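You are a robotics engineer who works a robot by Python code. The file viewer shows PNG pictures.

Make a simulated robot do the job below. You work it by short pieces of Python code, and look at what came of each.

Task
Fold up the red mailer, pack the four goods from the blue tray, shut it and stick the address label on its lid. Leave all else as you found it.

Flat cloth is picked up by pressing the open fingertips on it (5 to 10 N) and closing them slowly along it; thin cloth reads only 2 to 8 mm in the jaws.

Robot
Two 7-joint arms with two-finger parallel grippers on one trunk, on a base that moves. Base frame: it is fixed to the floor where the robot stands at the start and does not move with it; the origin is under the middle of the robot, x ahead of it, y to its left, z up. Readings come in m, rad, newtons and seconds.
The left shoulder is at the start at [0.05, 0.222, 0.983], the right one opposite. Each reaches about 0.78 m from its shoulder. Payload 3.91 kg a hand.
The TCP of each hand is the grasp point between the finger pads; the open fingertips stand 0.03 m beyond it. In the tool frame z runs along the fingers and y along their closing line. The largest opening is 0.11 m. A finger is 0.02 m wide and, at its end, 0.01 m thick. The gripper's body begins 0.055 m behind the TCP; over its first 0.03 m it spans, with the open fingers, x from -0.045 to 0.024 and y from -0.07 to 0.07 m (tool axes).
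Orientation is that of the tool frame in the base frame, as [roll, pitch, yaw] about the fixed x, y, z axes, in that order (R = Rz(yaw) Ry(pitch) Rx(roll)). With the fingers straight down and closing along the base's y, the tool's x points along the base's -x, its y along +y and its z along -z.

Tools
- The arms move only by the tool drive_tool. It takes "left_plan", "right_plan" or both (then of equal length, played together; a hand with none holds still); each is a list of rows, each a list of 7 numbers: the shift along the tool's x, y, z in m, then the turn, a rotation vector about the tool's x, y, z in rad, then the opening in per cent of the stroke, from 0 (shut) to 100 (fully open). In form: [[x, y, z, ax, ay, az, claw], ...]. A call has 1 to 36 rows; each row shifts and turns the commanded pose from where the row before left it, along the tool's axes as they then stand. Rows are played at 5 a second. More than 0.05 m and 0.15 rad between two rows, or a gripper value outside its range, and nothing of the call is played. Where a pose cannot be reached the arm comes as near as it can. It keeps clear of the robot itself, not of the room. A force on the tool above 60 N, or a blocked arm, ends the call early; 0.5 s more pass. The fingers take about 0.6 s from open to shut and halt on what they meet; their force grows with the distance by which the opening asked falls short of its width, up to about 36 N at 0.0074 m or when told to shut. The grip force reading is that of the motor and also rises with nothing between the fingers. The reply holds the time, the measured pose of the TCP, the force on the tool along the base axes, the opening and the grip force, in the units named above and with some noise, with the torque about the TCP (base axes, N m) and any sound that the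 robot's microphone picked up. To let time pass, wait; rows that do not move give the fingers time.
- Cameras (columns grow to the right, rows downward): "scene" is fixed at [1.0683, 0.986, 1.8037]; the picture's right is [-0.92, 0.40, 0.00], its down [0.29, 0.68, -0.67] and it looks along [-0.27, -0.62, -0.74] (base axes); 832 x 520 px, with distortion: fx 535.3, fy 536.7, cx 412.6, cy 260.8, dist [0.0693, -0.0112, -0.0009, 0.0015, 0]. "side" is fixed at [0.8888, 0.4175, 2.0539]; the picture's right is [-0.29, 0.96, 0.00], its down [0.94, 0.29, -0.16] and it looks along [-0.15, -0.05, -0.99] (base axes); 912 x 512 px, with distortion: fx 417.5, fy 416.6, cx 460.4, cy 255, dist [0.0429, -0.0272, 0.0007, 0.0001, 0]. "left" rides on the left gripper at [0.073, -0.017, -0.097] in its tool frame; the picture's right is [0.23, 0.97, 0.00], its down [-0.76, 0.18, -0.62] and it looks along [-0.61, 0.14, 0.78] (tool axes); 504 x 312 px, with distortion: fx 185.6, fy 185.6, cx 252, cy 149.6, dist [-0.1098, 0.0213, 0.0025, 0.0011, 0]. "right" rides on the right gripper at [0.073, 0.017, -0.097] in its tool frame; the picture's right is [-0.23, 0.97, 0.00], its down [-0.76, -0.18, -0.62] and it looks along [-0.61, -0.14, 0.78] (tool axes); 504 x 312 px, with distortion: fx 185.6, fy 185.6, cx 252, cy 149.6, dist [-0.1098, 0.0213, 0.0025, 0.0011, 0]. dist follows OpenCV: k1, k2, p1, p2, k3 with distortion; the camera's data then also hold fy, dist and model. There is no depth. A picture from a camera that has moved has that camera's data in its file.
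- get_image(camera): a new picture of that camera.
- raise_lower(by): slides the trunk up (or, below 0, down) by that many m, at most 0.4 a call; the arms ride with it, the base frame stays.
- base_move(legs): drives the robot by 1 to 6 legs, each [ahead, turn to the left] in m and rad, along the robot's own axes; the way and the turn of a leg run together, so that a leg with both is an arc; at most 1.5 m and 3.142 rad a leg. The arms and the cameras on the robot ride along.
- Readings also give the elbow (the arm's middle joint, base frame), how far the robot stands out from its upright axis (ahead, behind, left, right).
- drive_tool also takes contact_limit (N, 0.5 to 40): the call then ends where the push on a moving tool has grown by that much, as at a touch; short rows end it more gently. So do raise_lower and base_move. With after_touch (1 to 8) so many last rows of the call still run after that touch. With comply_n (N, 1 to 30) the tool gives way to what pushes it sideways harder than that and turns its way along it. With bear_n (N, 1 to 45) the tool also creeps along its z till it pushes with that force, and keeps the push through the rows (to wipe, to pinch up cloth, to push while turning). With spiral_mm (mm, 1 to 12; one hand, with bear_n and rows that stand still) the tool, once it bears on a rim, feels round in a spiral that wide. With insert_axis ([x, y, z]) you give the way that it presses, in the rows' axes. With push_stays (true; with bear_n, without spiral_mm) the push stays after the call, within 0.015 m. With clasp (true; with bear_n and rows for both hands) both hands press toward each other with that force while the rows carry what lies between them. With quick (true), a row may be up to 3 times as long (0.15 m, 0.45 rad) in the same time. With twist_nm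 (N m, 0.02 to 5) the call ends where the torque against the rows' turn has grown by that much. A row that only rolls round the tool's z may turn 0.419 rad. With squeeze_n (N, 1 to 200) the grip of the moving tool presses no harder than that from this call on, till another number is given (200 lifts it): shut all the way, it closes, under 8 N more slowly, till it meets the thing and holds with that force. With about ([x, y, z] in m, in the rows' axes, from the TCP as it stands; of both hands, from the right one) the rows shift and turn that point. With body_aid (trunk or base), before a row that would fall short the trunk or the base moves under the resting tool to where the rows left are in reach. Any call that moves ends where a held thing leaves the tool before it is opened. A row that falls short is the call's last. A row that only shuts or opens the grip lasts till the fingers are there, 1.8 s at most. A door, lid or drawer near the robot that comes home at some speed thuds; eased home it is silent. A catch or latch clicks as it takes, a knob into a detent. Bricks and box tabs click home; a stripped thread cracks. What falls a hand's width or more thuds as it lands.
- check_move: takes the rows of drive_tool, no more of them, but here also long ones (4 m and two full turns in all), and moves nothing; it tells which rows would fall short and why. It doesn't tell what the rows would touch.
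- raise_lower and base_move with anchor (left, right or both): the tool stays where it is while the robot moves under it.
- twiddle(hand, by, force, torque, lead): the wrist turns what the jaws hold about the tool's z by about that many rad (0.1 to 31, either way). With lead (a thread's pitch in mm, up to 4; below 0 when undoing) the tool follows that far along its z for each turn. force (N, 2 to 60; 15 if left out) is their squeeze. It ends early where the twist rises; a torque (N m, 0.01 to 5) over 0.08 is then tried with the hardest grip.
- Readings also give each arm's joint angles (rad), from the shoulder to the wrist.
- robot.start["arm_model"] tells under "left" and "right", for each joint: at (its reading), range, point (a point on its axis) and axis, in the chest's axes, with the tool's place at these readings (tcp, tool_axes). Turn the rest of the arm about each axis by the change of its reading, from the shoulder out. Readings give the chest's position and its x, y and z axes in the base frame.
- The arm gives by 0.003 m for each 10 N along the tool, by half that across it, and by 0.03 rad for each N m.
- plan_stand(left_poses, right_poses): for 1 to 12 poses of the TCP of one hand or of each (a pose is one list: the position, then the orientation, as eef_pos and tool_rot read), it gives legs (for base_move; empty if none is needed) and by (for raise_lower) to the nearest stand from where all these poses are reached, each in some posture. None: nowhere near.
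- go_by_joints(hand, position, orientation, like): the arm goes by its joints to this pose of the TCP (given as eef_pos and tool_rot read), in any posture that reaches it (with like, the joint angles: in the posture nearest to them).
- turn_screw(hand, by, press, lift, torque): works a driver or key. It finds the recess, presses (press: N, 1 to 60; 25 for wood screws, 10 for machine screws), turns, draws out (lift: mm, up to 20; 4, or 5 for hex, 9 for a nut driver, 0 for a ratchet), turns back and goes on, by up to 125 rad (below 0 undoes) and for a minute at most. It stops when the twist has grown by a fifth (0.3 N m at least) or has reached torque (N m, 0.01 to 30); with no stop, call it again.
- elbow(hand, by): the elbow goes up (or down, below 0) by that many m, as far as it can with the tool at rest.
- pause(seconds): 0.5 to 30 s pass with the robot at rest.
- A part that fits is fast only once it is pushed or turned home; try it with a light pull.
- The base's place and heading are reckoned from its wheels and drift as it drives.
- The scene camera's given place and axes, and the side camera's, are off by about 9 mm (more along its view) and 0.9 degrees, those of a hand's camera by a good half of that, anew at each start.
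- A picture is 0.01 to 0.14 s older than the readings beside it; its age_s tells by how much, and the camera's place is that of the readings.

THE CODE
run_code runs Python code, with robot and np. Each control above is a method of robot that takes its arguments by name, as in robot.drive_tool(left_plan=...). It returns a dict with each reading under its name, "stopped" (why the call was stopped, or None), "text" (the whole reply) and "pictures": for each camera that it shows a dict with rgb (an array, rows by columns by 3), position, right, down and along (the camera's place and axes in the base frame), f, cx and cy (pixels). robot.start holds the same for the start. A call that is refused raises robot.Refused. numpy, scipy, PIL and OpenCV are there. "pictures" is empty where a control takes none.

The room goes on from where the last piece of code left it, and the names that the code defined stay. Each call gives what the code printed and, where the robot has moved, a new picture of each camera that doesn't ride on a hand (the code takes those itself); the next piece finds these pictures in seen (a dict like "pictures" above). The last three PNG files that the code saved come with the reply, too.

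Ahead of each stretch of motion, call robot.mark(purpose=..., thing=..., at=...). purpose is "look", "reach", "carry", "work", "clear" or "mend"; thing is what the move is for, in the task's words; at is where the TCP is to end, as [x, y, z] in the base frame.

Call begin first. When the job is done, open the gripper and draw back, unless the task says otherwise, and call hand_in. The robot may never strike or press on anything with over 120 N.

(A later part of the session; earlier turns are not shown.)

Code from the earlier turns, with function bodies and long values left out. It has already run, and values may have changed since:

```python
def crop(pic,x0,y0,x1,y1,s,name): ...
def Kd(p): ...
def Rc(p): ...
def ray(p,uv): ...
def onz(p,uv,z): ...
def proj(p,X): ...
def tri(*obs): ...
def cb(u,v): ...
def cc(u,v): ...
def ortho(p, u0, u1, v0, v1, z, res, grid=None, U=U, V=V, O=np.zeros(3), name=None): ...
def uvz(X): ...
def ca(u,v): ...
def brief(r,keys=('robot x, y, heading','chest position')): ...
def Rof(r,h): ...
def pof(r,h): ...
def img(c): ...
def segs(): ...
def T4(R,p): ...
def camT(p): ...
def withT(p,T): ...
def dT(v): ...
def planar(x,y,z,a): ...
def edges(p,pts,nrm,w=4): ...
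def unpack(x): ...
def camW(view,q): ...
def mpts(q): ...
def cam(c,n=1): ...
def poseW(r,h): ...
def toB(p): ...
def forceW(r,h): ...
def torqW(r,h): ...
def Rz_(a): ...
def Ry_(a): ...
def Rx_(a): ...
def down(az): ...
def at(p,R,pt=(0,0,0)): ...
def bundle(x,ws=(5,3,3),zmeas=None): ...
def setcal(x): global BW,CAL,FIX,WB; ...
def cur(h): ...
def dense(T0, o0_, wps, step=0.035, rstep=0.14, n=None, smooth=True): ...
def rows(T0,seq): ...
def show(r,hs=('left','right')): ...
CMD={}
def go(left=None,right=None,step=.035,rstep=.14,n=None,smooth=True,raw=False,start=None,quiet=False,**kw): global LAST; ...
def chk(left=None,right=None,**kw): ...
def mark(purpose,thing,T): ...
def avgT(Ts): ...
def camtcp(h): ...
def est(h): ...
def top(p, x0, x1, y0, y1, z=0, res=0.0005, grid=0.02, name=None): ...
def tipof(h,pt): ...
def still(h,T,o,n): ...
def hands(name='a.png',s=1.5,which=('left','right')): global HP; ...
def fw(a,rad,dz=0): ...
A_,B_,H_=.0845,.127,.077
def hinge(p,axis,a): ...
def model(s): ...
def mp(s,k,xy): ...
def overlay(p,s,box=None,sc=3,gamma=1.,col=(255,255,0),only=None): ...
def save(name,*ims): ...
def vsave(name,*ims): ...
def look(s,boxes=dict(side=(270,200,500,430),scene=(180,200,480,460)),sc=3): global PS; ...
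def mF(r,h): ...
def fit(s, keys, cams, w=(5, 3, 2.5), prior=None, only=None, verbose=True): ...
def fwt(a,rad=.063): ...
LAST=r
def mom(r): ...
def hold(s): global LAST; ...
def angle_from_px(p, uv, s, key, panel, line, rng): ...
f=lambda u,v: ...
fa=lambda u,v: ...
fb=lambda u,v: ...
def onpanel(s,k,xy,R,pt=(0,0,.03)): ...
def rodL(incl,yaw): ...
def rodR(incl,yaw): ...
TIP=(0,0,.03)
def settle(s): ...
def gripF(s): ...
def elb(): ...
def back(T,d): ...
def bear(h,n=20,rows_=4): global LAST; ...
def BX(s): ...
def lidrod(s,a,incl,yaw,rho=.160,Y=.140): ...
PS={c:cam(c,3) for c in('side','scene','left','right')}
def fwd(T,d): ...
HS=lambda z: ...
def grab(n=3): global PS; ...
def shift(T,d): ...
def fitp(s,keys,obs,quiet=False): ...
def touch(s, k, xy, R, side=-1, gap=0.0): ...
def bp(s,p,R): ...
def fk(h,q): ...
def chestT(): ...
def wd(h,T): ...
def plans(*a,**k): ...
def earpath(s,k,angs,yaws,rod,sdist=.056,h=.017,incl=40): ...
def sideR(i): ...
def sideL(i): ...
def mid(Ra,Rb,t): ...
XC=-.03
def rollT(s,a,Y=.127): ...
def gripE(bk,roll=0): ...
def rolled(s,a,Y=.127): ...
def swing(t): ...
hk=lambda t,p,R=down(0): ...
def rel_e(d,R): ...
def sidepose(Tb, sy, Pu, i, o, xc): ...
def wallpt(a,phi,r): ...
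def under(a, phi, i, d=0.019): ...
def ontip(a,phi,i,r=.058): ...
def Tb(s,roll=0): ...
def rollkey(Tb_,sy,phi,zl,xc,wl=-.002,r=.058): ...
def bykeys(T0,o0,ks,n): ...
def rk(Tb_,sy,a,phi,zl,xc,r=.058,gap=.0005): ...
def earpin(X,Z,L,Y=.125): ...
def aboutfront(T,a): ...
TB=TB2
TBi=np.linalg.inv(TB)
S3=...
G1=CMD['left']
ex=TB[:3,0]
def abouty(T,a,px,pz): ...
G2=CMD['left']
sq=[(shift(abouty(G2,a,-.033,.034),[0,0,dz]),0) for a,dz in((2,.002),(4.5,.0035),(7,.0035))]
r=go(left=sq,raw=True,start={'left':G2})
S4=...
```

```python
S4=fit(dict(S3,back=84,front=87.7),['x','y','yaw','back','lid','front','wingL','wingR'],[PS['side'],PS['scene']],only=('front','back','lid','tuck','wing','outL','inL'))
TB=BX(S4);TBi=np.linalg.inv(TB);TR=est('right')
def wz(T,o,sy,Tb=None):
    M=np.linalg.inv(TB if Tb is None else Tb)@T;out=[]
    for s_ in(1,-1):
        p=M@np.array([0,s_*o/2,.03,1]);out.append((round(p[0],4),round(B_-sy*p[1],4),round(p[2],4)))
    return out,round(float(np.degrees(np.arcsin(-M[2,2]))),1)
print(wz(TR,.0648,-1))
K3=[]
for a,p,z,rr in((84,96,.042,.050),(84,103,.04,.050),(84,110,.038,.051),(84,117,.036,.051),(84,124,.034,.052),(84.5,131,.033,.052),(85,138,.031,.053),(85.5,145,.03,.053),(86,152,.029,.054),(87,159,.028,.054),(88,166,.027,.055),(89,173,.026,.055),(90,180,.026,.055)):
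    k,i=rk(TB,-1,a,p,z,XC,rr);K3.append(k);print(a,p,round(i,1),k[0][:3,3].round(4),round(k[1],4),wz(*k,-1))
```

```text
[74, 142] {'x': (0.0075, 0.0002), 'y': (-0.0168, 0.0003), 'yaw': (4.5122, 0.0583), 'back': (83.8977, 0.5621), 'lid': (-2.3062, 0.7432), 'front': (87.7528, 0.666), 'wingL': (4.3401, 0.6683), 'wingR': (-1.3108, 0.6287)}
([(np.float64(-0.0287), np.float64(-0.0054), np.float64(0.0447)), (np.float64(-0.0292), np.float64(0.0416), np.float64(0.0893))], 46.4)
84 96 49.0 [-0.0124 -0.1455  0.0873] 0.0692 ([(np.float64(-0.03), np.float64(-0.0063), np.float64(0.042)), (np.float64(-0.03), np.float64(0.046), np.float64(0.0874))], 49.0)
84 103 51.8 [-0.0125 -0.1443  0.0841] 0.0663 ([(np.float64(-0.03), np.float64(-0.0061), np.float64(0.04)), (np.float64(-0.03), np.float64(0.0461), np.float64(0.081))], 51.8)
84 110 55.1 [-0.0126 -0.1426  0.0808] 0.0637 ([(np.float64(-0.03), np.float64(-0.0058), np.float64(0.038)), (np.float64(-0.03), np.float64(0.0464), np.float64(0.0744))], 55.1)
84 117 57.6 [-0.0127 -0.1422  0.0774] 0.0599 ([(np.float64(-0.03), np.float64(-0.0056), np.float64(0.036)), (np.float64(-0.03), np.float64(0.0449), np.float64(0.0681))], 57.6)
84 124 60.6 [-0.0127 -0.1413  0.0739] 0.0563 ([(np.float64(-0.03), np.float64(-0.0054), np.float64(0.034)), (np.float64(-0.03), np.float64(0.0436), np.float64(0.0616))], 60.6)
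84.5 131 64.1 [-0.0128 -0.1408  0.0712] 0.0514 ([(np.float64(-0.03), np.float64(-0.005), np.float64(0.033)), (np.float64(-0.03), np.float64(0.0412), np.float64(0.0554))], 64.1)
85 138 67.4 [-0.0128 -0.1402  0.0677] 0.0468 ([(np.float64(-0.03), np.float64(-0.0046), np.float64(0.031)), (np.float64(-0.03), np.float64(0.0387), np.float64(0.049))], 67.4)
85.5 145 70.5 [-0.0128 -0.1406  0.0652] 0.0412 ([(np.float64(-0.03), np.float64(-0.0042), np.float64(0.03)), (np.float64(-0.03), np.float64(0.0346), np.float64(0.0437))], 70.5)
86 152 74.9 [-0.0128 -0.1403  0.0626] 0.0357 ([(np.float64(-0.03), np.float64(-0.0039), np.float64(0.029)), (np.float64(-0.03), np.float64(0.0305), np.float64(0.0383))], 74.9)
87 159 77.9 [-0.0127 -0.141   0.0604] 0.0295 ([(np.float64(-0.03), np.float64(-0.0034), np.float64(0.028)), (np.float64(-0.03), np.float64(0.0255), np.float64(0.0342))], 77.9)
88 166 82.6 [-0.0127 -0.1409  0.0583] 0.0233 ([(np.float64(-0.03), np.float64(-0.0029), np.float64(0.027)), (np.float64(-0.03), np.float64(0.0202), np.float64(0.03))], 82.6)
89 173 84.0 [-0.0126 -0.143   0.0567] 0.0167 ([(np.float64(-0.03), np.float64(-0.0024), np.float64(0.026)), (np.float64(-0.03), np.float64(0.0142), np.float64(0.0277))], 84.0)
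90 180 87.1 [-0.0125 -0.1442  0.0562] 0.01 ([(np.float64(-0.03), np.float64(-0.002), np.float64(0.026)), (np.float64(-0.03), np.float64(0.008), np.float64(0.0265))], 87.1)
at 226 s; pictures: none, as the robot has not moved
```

```python
K3[0]=rk(TB,-1,84,98,.043,XC,.047)[0];K3[1]=rk(TB,-1,84,104,.041,XC,.048)[0];K3[2]=rk(TB,-1,84,110,.039,XC,.049)[0]
K3[0]=(K3[0][0],.0648);K3[1]=(K3[1][0],.0648)
mark('work','right inner wall of the red mailer',K3[-1][0])
r=go(right=K3[:8],raw=True,start={'right':TR},contact_limit=18)
print('left F',forceW(r,'left'),r.get('sound'))
c=grab(4)
S4.update(outR=85.5,inR=145,earBR=90,earFR=90)
save('a.png',overlay(PS['right'],S4,None,2,.7))
save('b.png',overlay(PS['side'],S4,(290,270,490,410),5,.7),overlay(PS['scene'],S4,(230,240,430,400),5,.7))
```

```text
t 227.7 stopped: None {"right joints allow a turn about the tool's z of": [2.094, -4.014], 'stops so far': '1, the hardest at 62 N'}
  right p [-0.0124 -0.1402  0.0649] z [-0.024  0.334 -0.942] F [-1.3  1.9  1.9] M [ 0.09  0.03 -0.02] op 0.0416 0.8 q [ 1.83  0.76 -2.2   2.04 -1.4   0.78  1.02] 
   err right [ 0.3825  0.3033 -0.2977] mm 0.24 deg; rows 8
left F [0.759  0.0626 9.4   ] None
at 228 s; pictures: scene, side, a.png, b.png
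```

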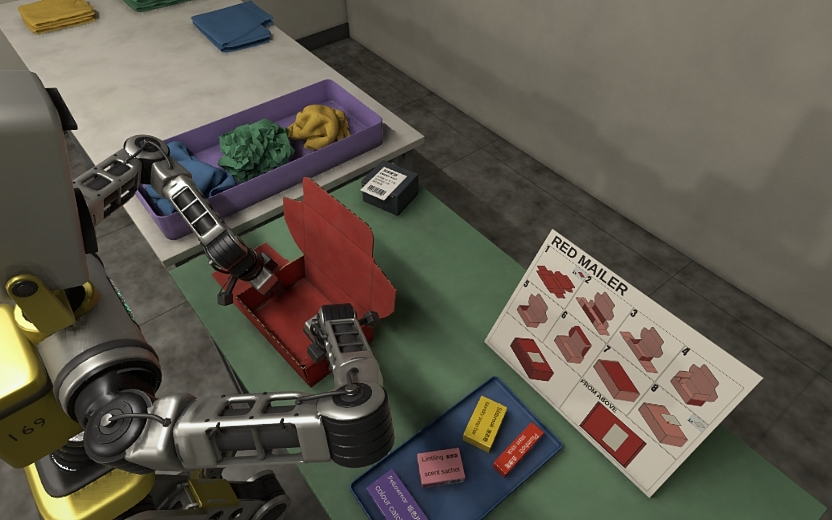

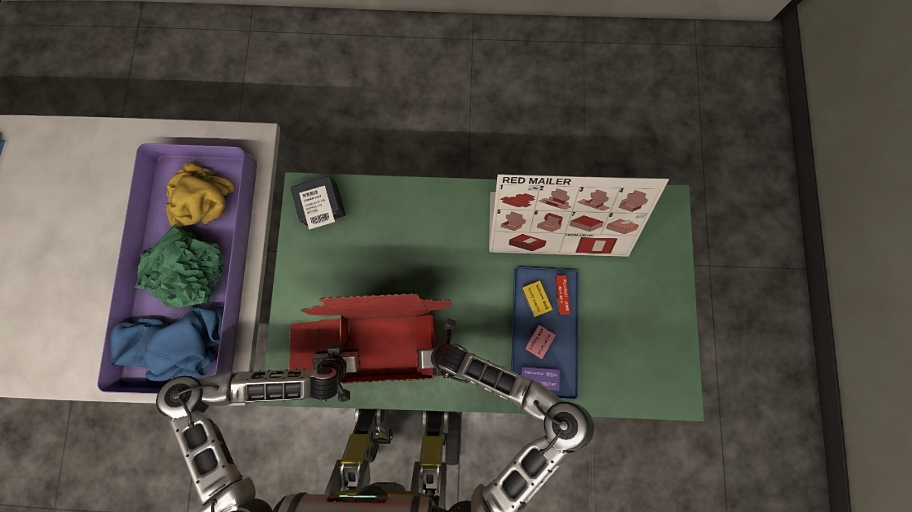

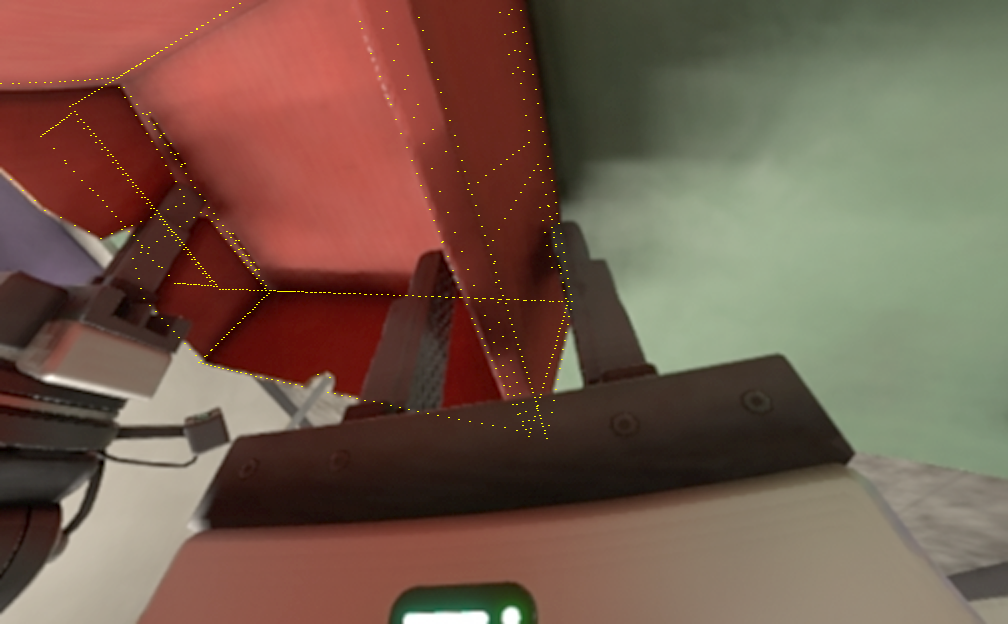

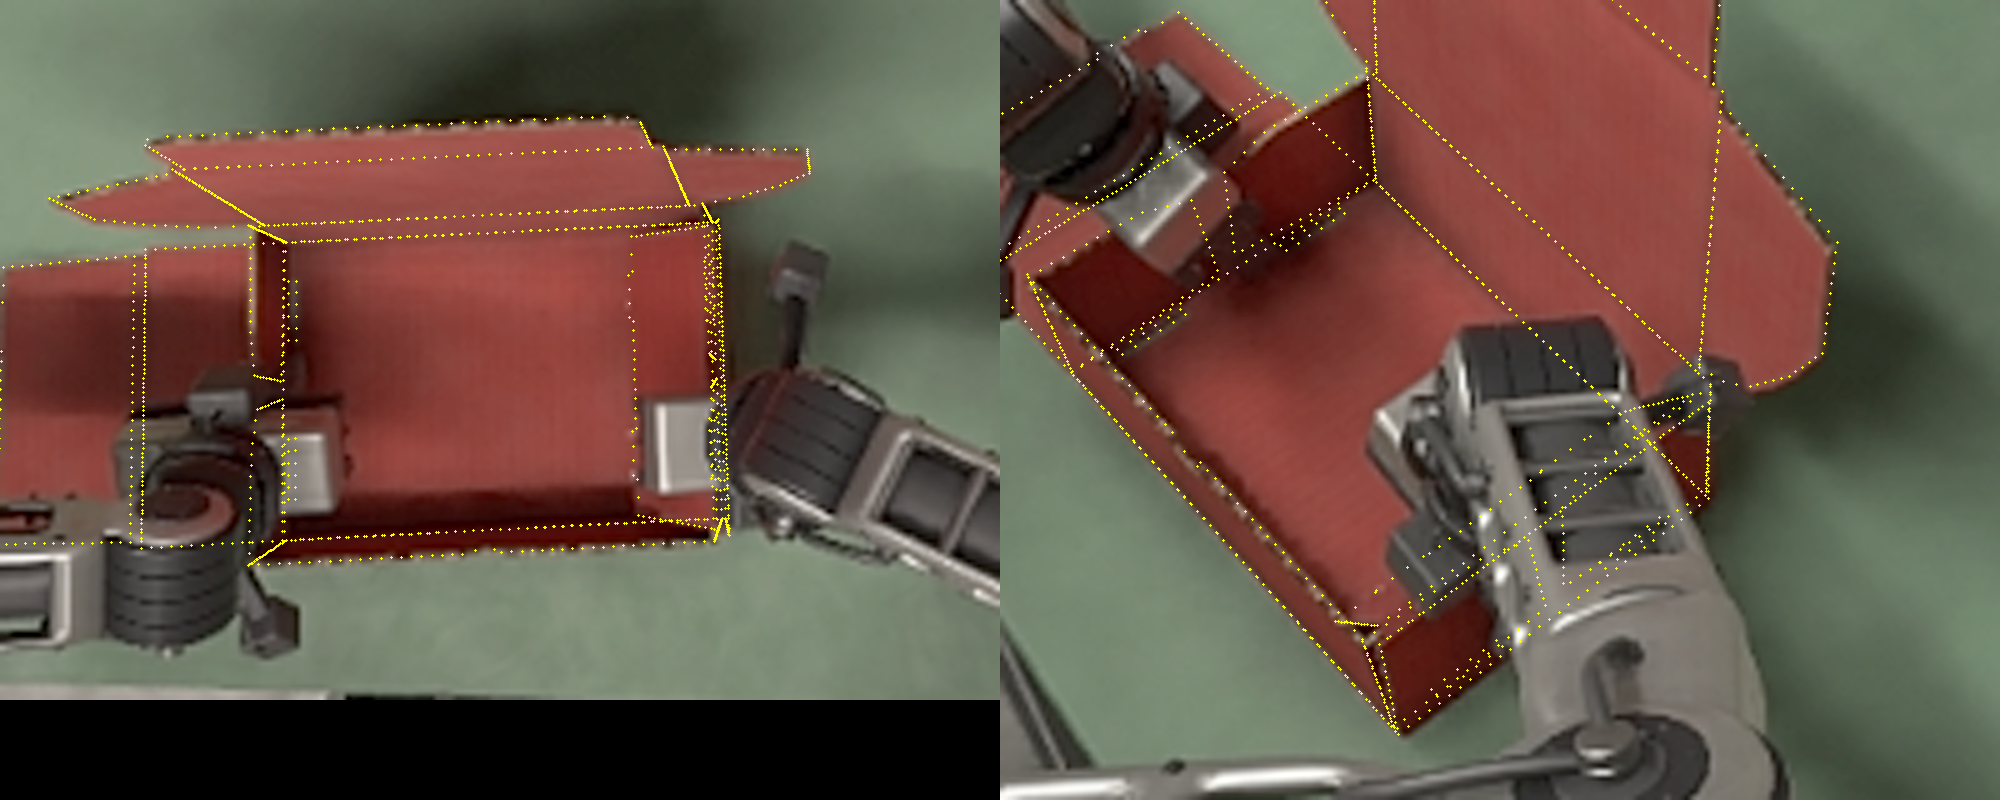

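```python
PR=TB@at([XC,-(B_-.0025),.024],sideR(90),TIP)
sq=K3[8:12]+[(shift(PR,[0,0,.002]),.009),(shift(PR,[0,0,.002]),0),(PR,0),(shift(PR,[0,0,-.002]),0)]
r=go(right=sq,raw=True,start={'right':CMD['right']})
print(r['text'][-600:])
print('left F',forceW(r,'left'))
c=grab(4)
S4.update(outR=90,inR=180)
save('a.png',overlay(PS['right'],None,None,2,.7),overlay(PS['left'],None,None,2,.7))
save('b.png',overlay(PS['side'],S4,(290,270,490,410),5,.7),overlay(PS['scene'],S4,(230,240,430,400),5,.7))
```

```text
t 230.0 stopped: None {"right joints allow a turn about the tool's z of": [1.745, -4.189], 'stops so far': '1, the hardest at 62 N'}
  right p [-0.0116 -0.142   0.0593] z [ 0.007 -0.003 -1.   ] F [-4.7  1.3 20.8] M [-0.09  0.06 -0.03] op 0.0084 33.8 q [ 1.86  0.54 -2.21  2.   -1.54  1.03  1.3 ] 
   err right [0.9606 1.238  7.2586] mm 0.45 deg; rows 8
2.74]
right_wrist_force: [4.9, 0.3, 20.8]
right_ft_torque: [0.1, -0.03, -0.03]
right_opening: 0.0084
right_grasp_force: 33.8
right_joint angles: [1.861, 0.539, -2.206, 2.005, -1.541, 1.035, 1.302]
right_elbow: [1.0161, 0.6004, 1.1964]
right joints allow a turn about the tool's z of: [1.745, -4.189]
trunk travel left (down, up): [-0.375, 0.107]
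robot x, y, heading: [1.4209, 0.3595, -2.813]
stands out: [0.474, 0.293, 0.466, 0.431]
chest position: [1.4217, 0.3575, 1.1329]
chest axes: [[-0.948, -0.3183, 0.0017], [0.3183, -0.948, -0.0003], [0.0018, 0.0002, 1.0]]
stops so far: 1, the hardest at 62 N
left F [ 3.6682 -0.0662  5.4   ]
at 230 s; pictures: scene, side, b.png
```

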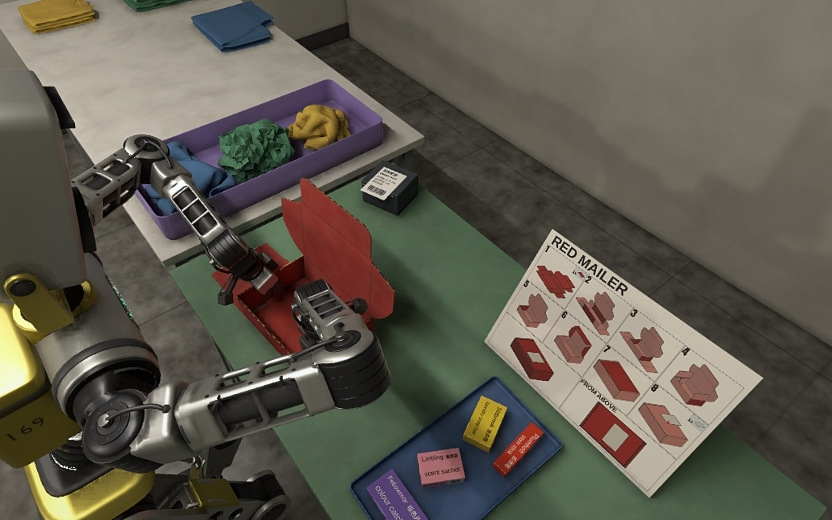

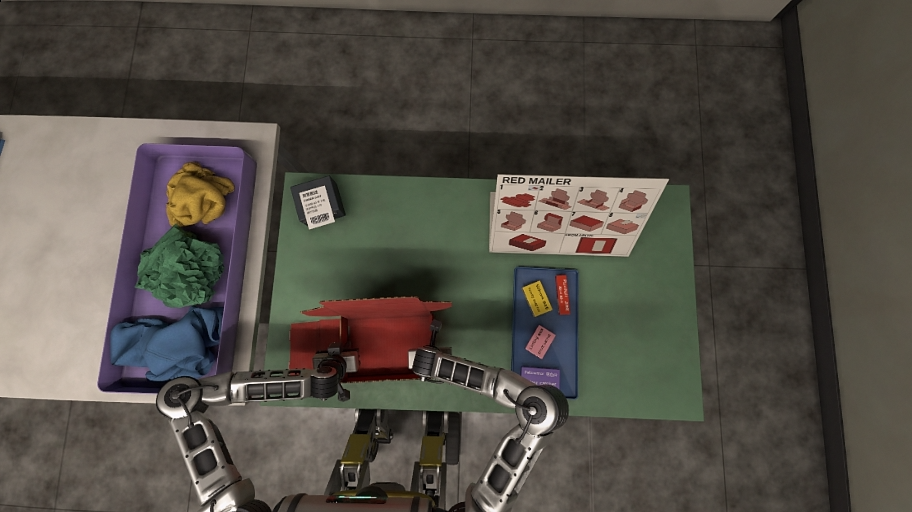

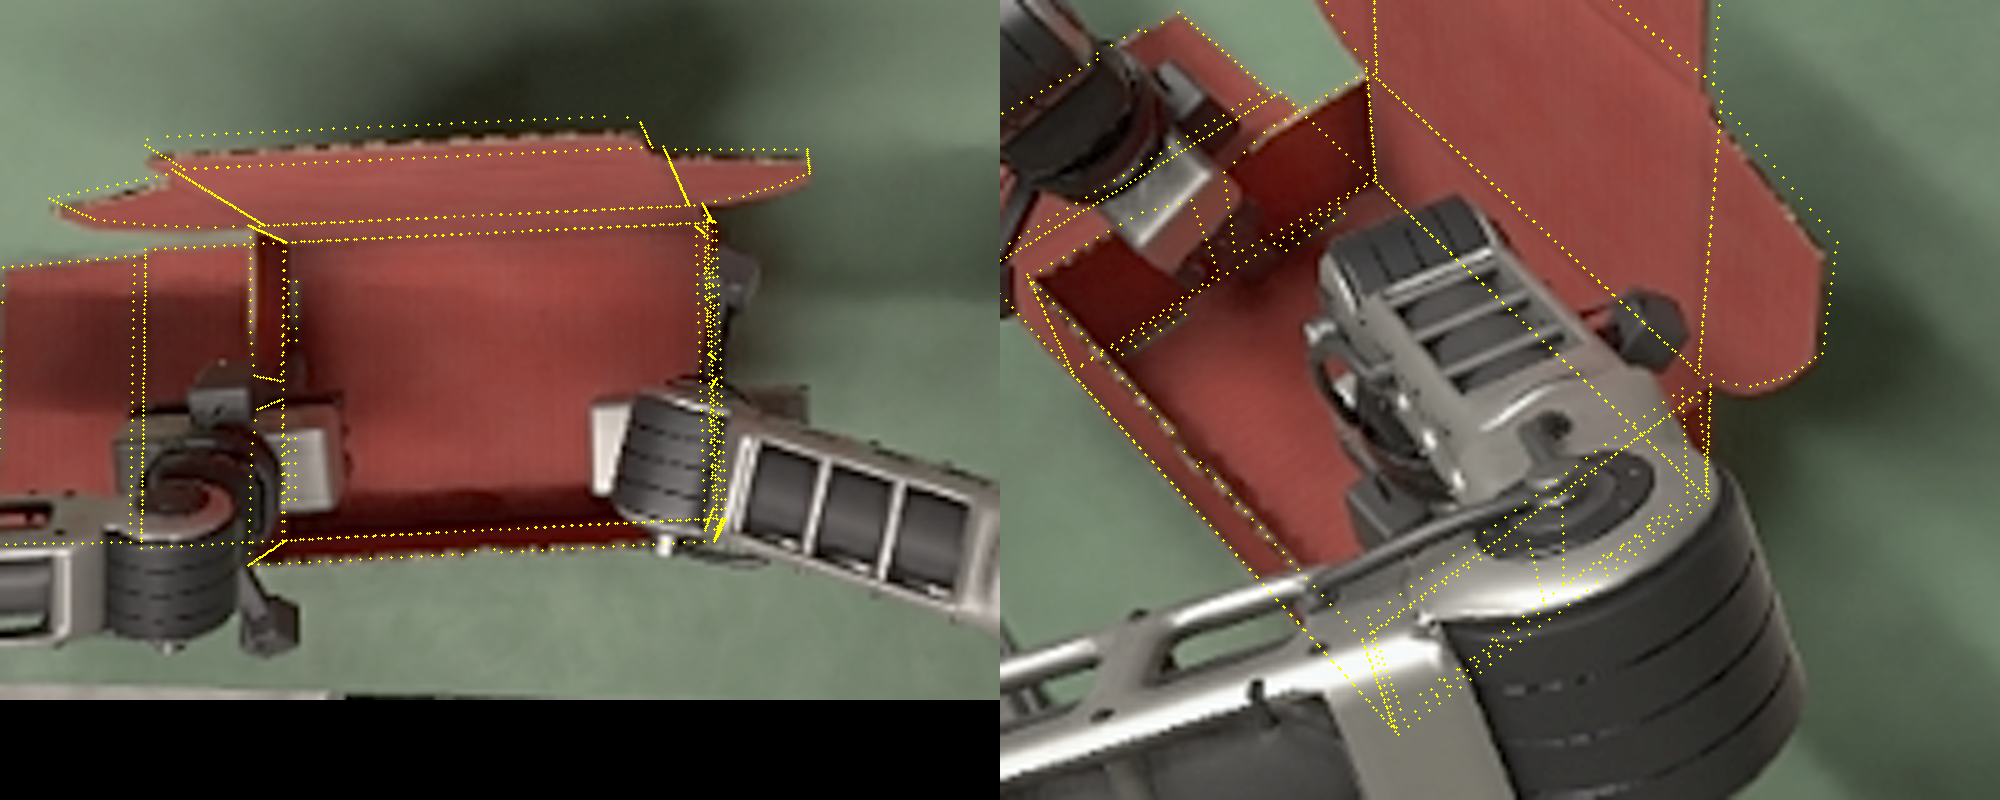

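```python
print(r['text']);print([k for k in r])
save('a.png',overlay(PS['right'],None,None,3.5,.7))
save('b.png',overlay(PS['left'],None,(0,60,250,260),5,.7))
```

```text
time_s: 230.0
left_eef_pos: [1.096, 0.1121, 0.8375]
left_tool_rot: [-3.14, 0.376, 0.413]
left_wrist_force: [-3.5, -1.1, 5.4]
left_ft_torque: [0.24, -0.46, -0.09]
left_opening: 0.0026
left_grasp_force: 35.9
left_joint angles: [1.398, 0.705, -1.843, 2.171, -2.285, 1.367, -1.445]
left_elbow: [1.2771, -0.1116, 1.086]
right_eef_pos: [1.0262, 0.3546, 0.8598]
right_tool_rot: [3.138, -0.007, -2.74]
right_wrist_force: [4.9, 0.3, 20.8]
right_ft_torque: [0.1, -0.03, -0.03]
right_opening: 0.0084
right_grasp_force: 33.8
right_joint angles: [1.861, 0.539, -2.206, 2.005, -1.541, 1.035, 1.302]
right_elbow: [1.0161, 0.6004, 1.1964]
right joints allow a turn about the tool's z of: [1.745, -4.189]
trunk travel left (down, up): [-0.375, 0.107]
robot x, y, heading: [1.4209, 0.3595, -2.813]
stands out: [0.474, 0.293, 0.466, 0.431]
chest position: [1.4217, 0.3575, 1.1329]
chest axes: [[-0.948, -0.3183, 0.0017], [0.3183, -0.948, -0.0003], [0.0018, 0.0002, 1.0]]
stops so far: 1, the hardest at 62 N
['stopped', 'text', 'time_s', 'left_eef_pos', 'left_tool_rot', 'left_wrist_force', 'left_ft_torque', 'left_opening', 'left_grasp_force', 'left_joint angles', 'left_elbow', 'right_eef_pos', 'right_tool_rot', 'right_wrist_force', 'right_ft_torque', 'right_opening', 'right_grasp_force', 'right_joint angles', 'right_elbow', "right joints allow a turn about the tool's z of", 'trunk travel left (down, up)', 'robot x, y, heading', 'stands out', 'chest position', 'chest axes', 'stops so far', 'pictures']
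at 230 s; pictures: a.png, b.png
```

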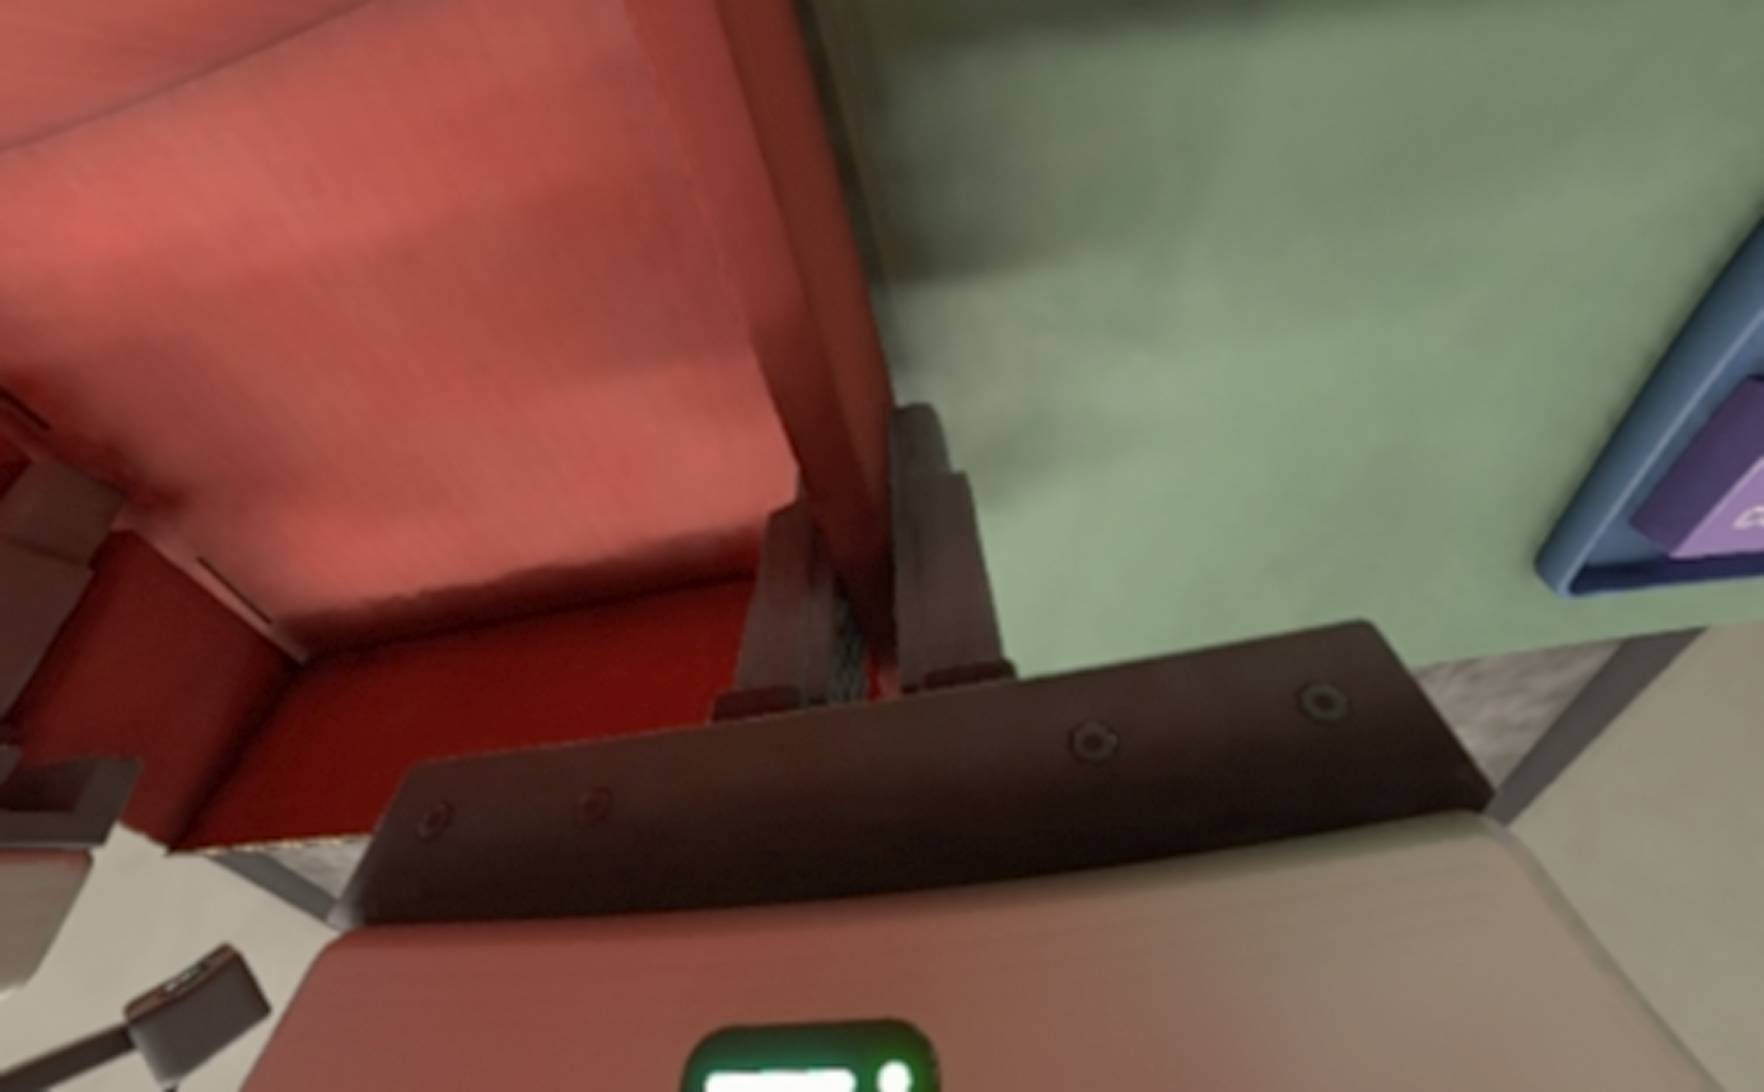

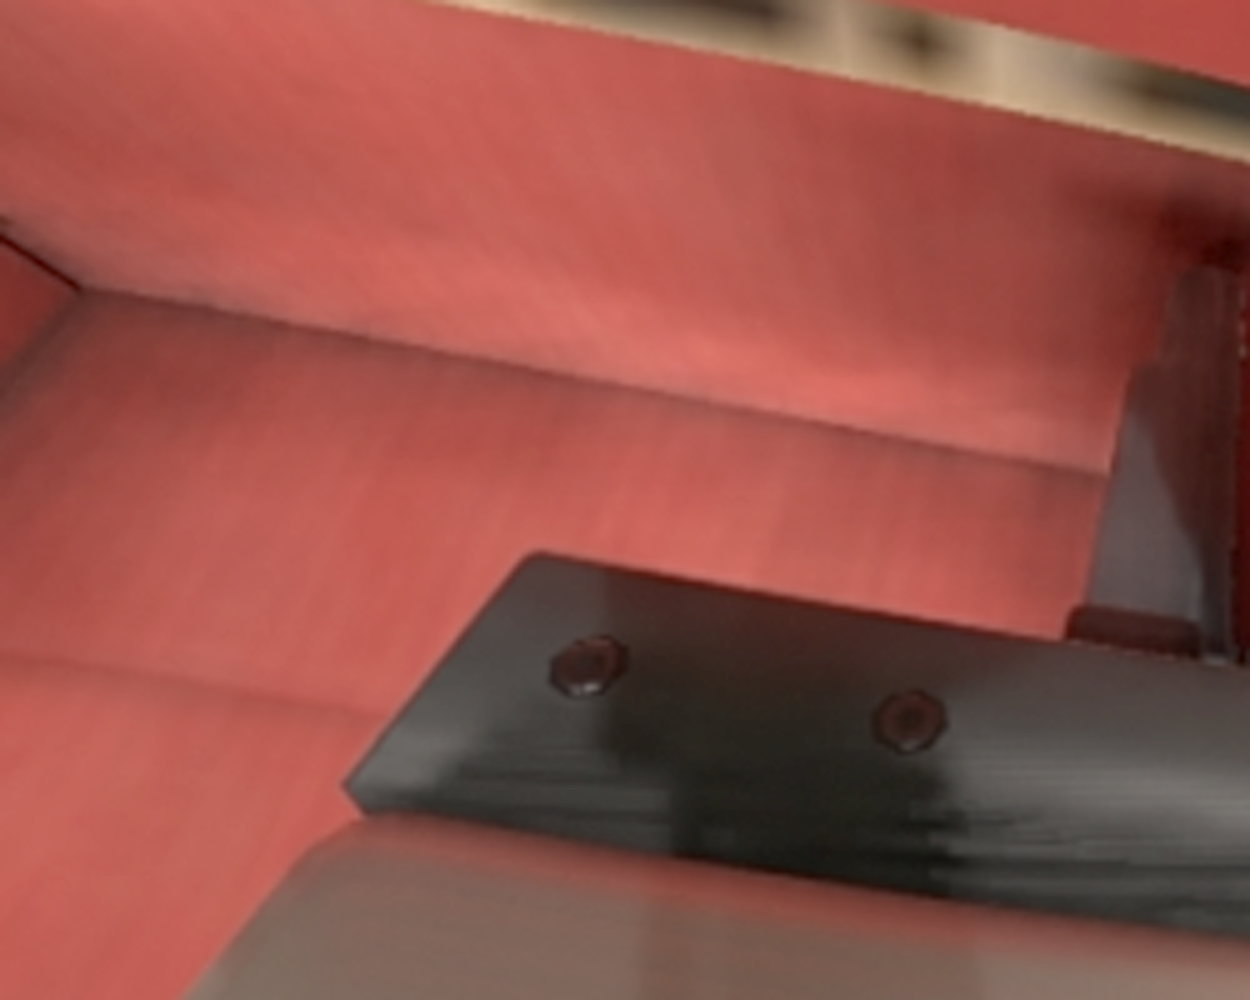

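```python
P0=CMD['right'];ex=TB[:3,0]
sq=[(shift(P0,-.001*ex+[0,0,-d]),0) for d in (0,.003,.006,.009,.012)]
mark('work','right inner wall tabs of the red mailer',sq[-1][0])
r=go(right=sq,raw=True,start={'right':P0},squeeze_n=16,contact_limit=24)
print('left F',forceW(r,'left'))
```

```text
t 231.4 stopped: None {"right joints allow a turn about the tool's z of": [1.571, -4.189], 'stops so far': '1, the hardest at 62 N'}
  right p [-0.0116 -0.142   0.0485] z [ 0.009  0.    -1.   ] F [-1.7  4.  18.3] M [-0.25  0.   -0.03] op 0.0091 17.1 q [ 1.84  0.54 -2.22  2.   -1.57  1.02  1.31] 
   err right [1.9575 1.3167 8.4586] mm 0.52 deg; rows 5
left F [ 2.561  -0.5396  7.    ]
at 231 s; pictures: scene, side
```

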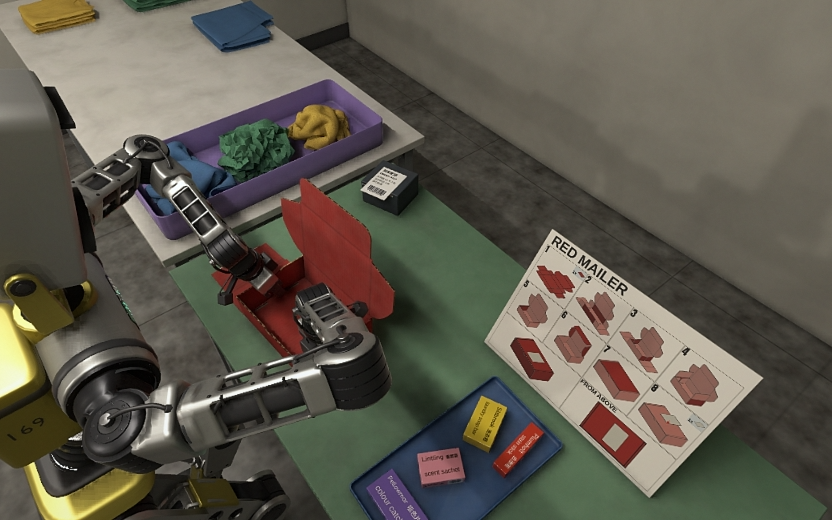

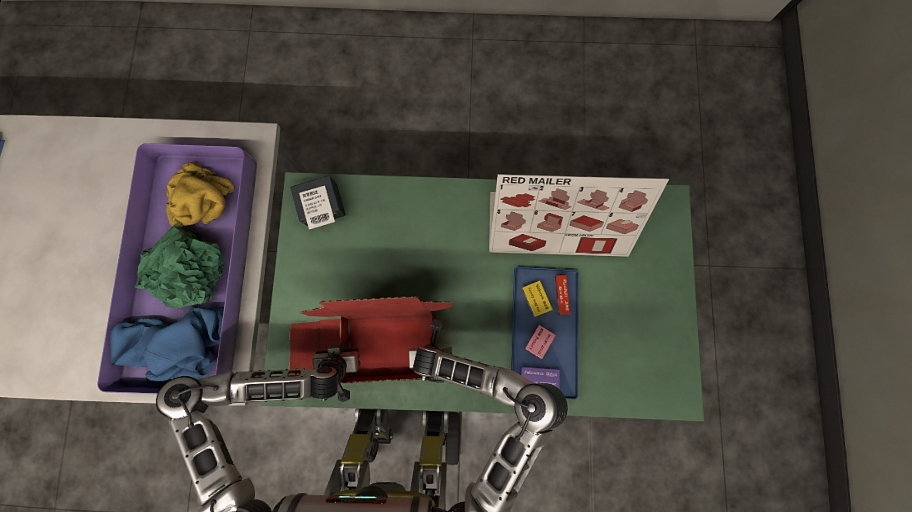

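```python
P0=CMD['right'];Pa=cur('right')
yb=(TBi@Pa)[1,3];print('pinch y in box',yb,(TBi@Pa)[:3,:3].round(3))
def wallpin(Tb_,X,Y,Z,L): return Tb_@at([X,Y,Z],Ry_(-L)@down(0),TIP)
Q0=wallpin(TB,.015,-.1238,.031,25)
mark('work','top of the right side wall of the red mailer',shift(Q0,[0,0,-.015]))
P1=shift(P0,[0,0,.009])
sq=[(P1,.0135)]+dense(P1,.0135,[(Q0,.0135)],step=.012,rstep=.11)+[(Q0,0)]
r=go(right=sq,raw=True,start={'right':P0},squeeze_n=12)
sq=[(shift(Q0,[0,0,-d]),0) for d in np.arange(.0045,.028,.0045)]
r=go(right=sq,raw=True,start={'right':Q0},contact_limit=36)
print('left F',forceW(r,'left'));print((TBi@cur('right')@np.array([0,0,.03,1]))[:3])
c=grab(4)
save('a.png',overlay(PS['right'],None,None,2,.7),overlay(PS['left'],None,None,2,.7))
```

```text
pinch y in box -0.12334137358123429 [[ 1.     0.001  0.009]
 [ 0.001 -1.    -0.001]
 [ 0.009  0.001 -1.   ]]
t 233.5 stopped: None {"right joints allow a turn about the tool's z of": [2.269, -5.061], 'stops so far': '1, the hardest at 62 N'}
  right p [ 0.0205 -0.139   0.0583] z [ 0.42   0.039 -0.907] F [-1.6 -2.1  0.7] M [0.11 0.08 0.33] op 0.0094 13.6 q [ 1.79  0.59 -2.21  2.16 -2.21  1.05  1.72] 
   err right [0.8939 0.9758 0.0694] mm 0.69 deg; rows 6
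t 235.6 stopped: stopped in row 6 (right hand): the force on the tool changed by as much as was asked; the commanded pose now lies on the row's line, as far along as the tool got {"right joints allow a turn about the tool's z of": [2.269, -5.061], 'stops so far': '1, the hardest at 62 N', 'stopped in row 6 (right hand)': "the force on the tool changed by as much as was asked; the commanded pose now lies on the row's line, as far along as the tool got"}
  right p [ 0.0201 -0.1388  0.0461] z [ 0.408  0.041 -0.912] F [-0.7 -1.8  1.9] M [0.04 0.51 0.35] op 0.0089 12.3 q [ 1.71  0.61 -2.17  2.14 -2.24  1.07  1.69] 
   err right [ 0.4514  1.2291 14.8694] mm 1.15 deg; rows 6
left F [0.9175 0.5368 2.8   ]
[ 0.0152 -0.1224  0.0187]
at 236 s; pictures: scene, side
```

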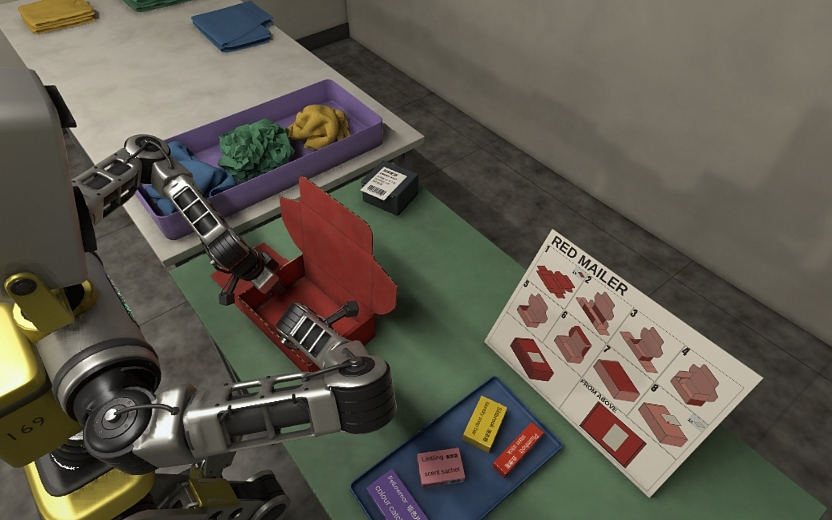

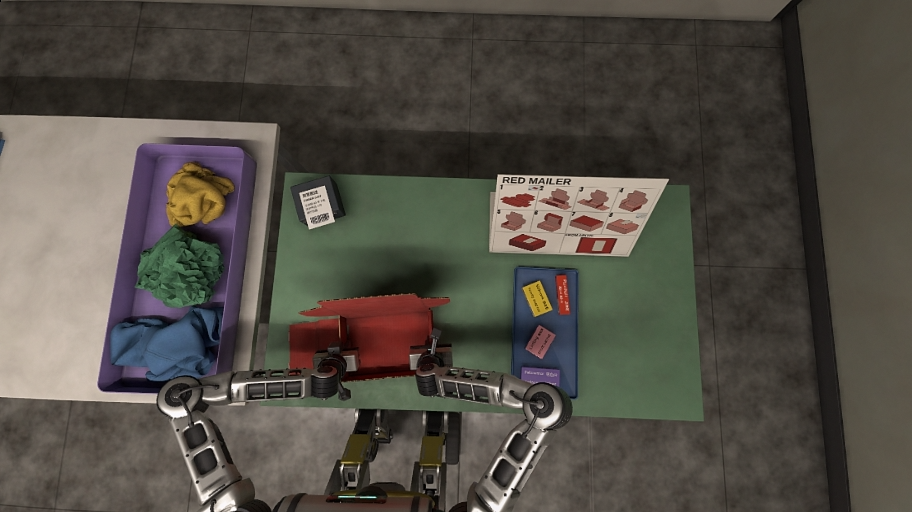

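```python
print(r['text'][-400:])
S5=fit(dict(S4,yaw=6.5,x=.012,back=85),['x','y','yaw','back','lid','front','wingL','wingR'],[PS['side'],PS['scene']],w=(7,5,3,2.5),only=('front','back','lid','tuck','wing','outL','inL'))
save('a.png',overlay(PS['right'],None,None,3.5,.7))
save('c.png',overlay(PS['left'],S5,None,3.5,.7))
save('b.png',overlay(PS['side'],S5,(290,270,490,410),5,.7),overlay(PS['scene'],S5,(230,240,430,400),5,.7))
```

```text
ng: [1.4209, 0.3594, -2.813]
stands out: [0.453, 0.293, 0.464, 0.449]
chest position: [1.4211, 0.3574, 1.1344]
chest axes: [[-0.9479, -0.3186, 0.0001], [0.3186, -0.9479, 0.0001], [0.0001, 0.0001, 1.0]]
stops so far: 1, the hardest at 62 N
stopped in row 6 (right hand): the force on the tool changed by as much as was asked; the commanded pose now lies on the row's line, as far along as the tool got
[70, 133] {'x': (0.014, 0.0002), 'y': (-0.0155, 0.0003), 'yaw': (6.4893, 0.067), 'back': (86.1562, 0.5807), 'lid': (-2.0846, 0.7624), 'front': (87.9061, 0.7247), 'wingL': (4.8321, 0.7121), 'wingR': (-0.9379, 0.6417)}
at 236 s; pictures: a.png, c.png, b.png
```

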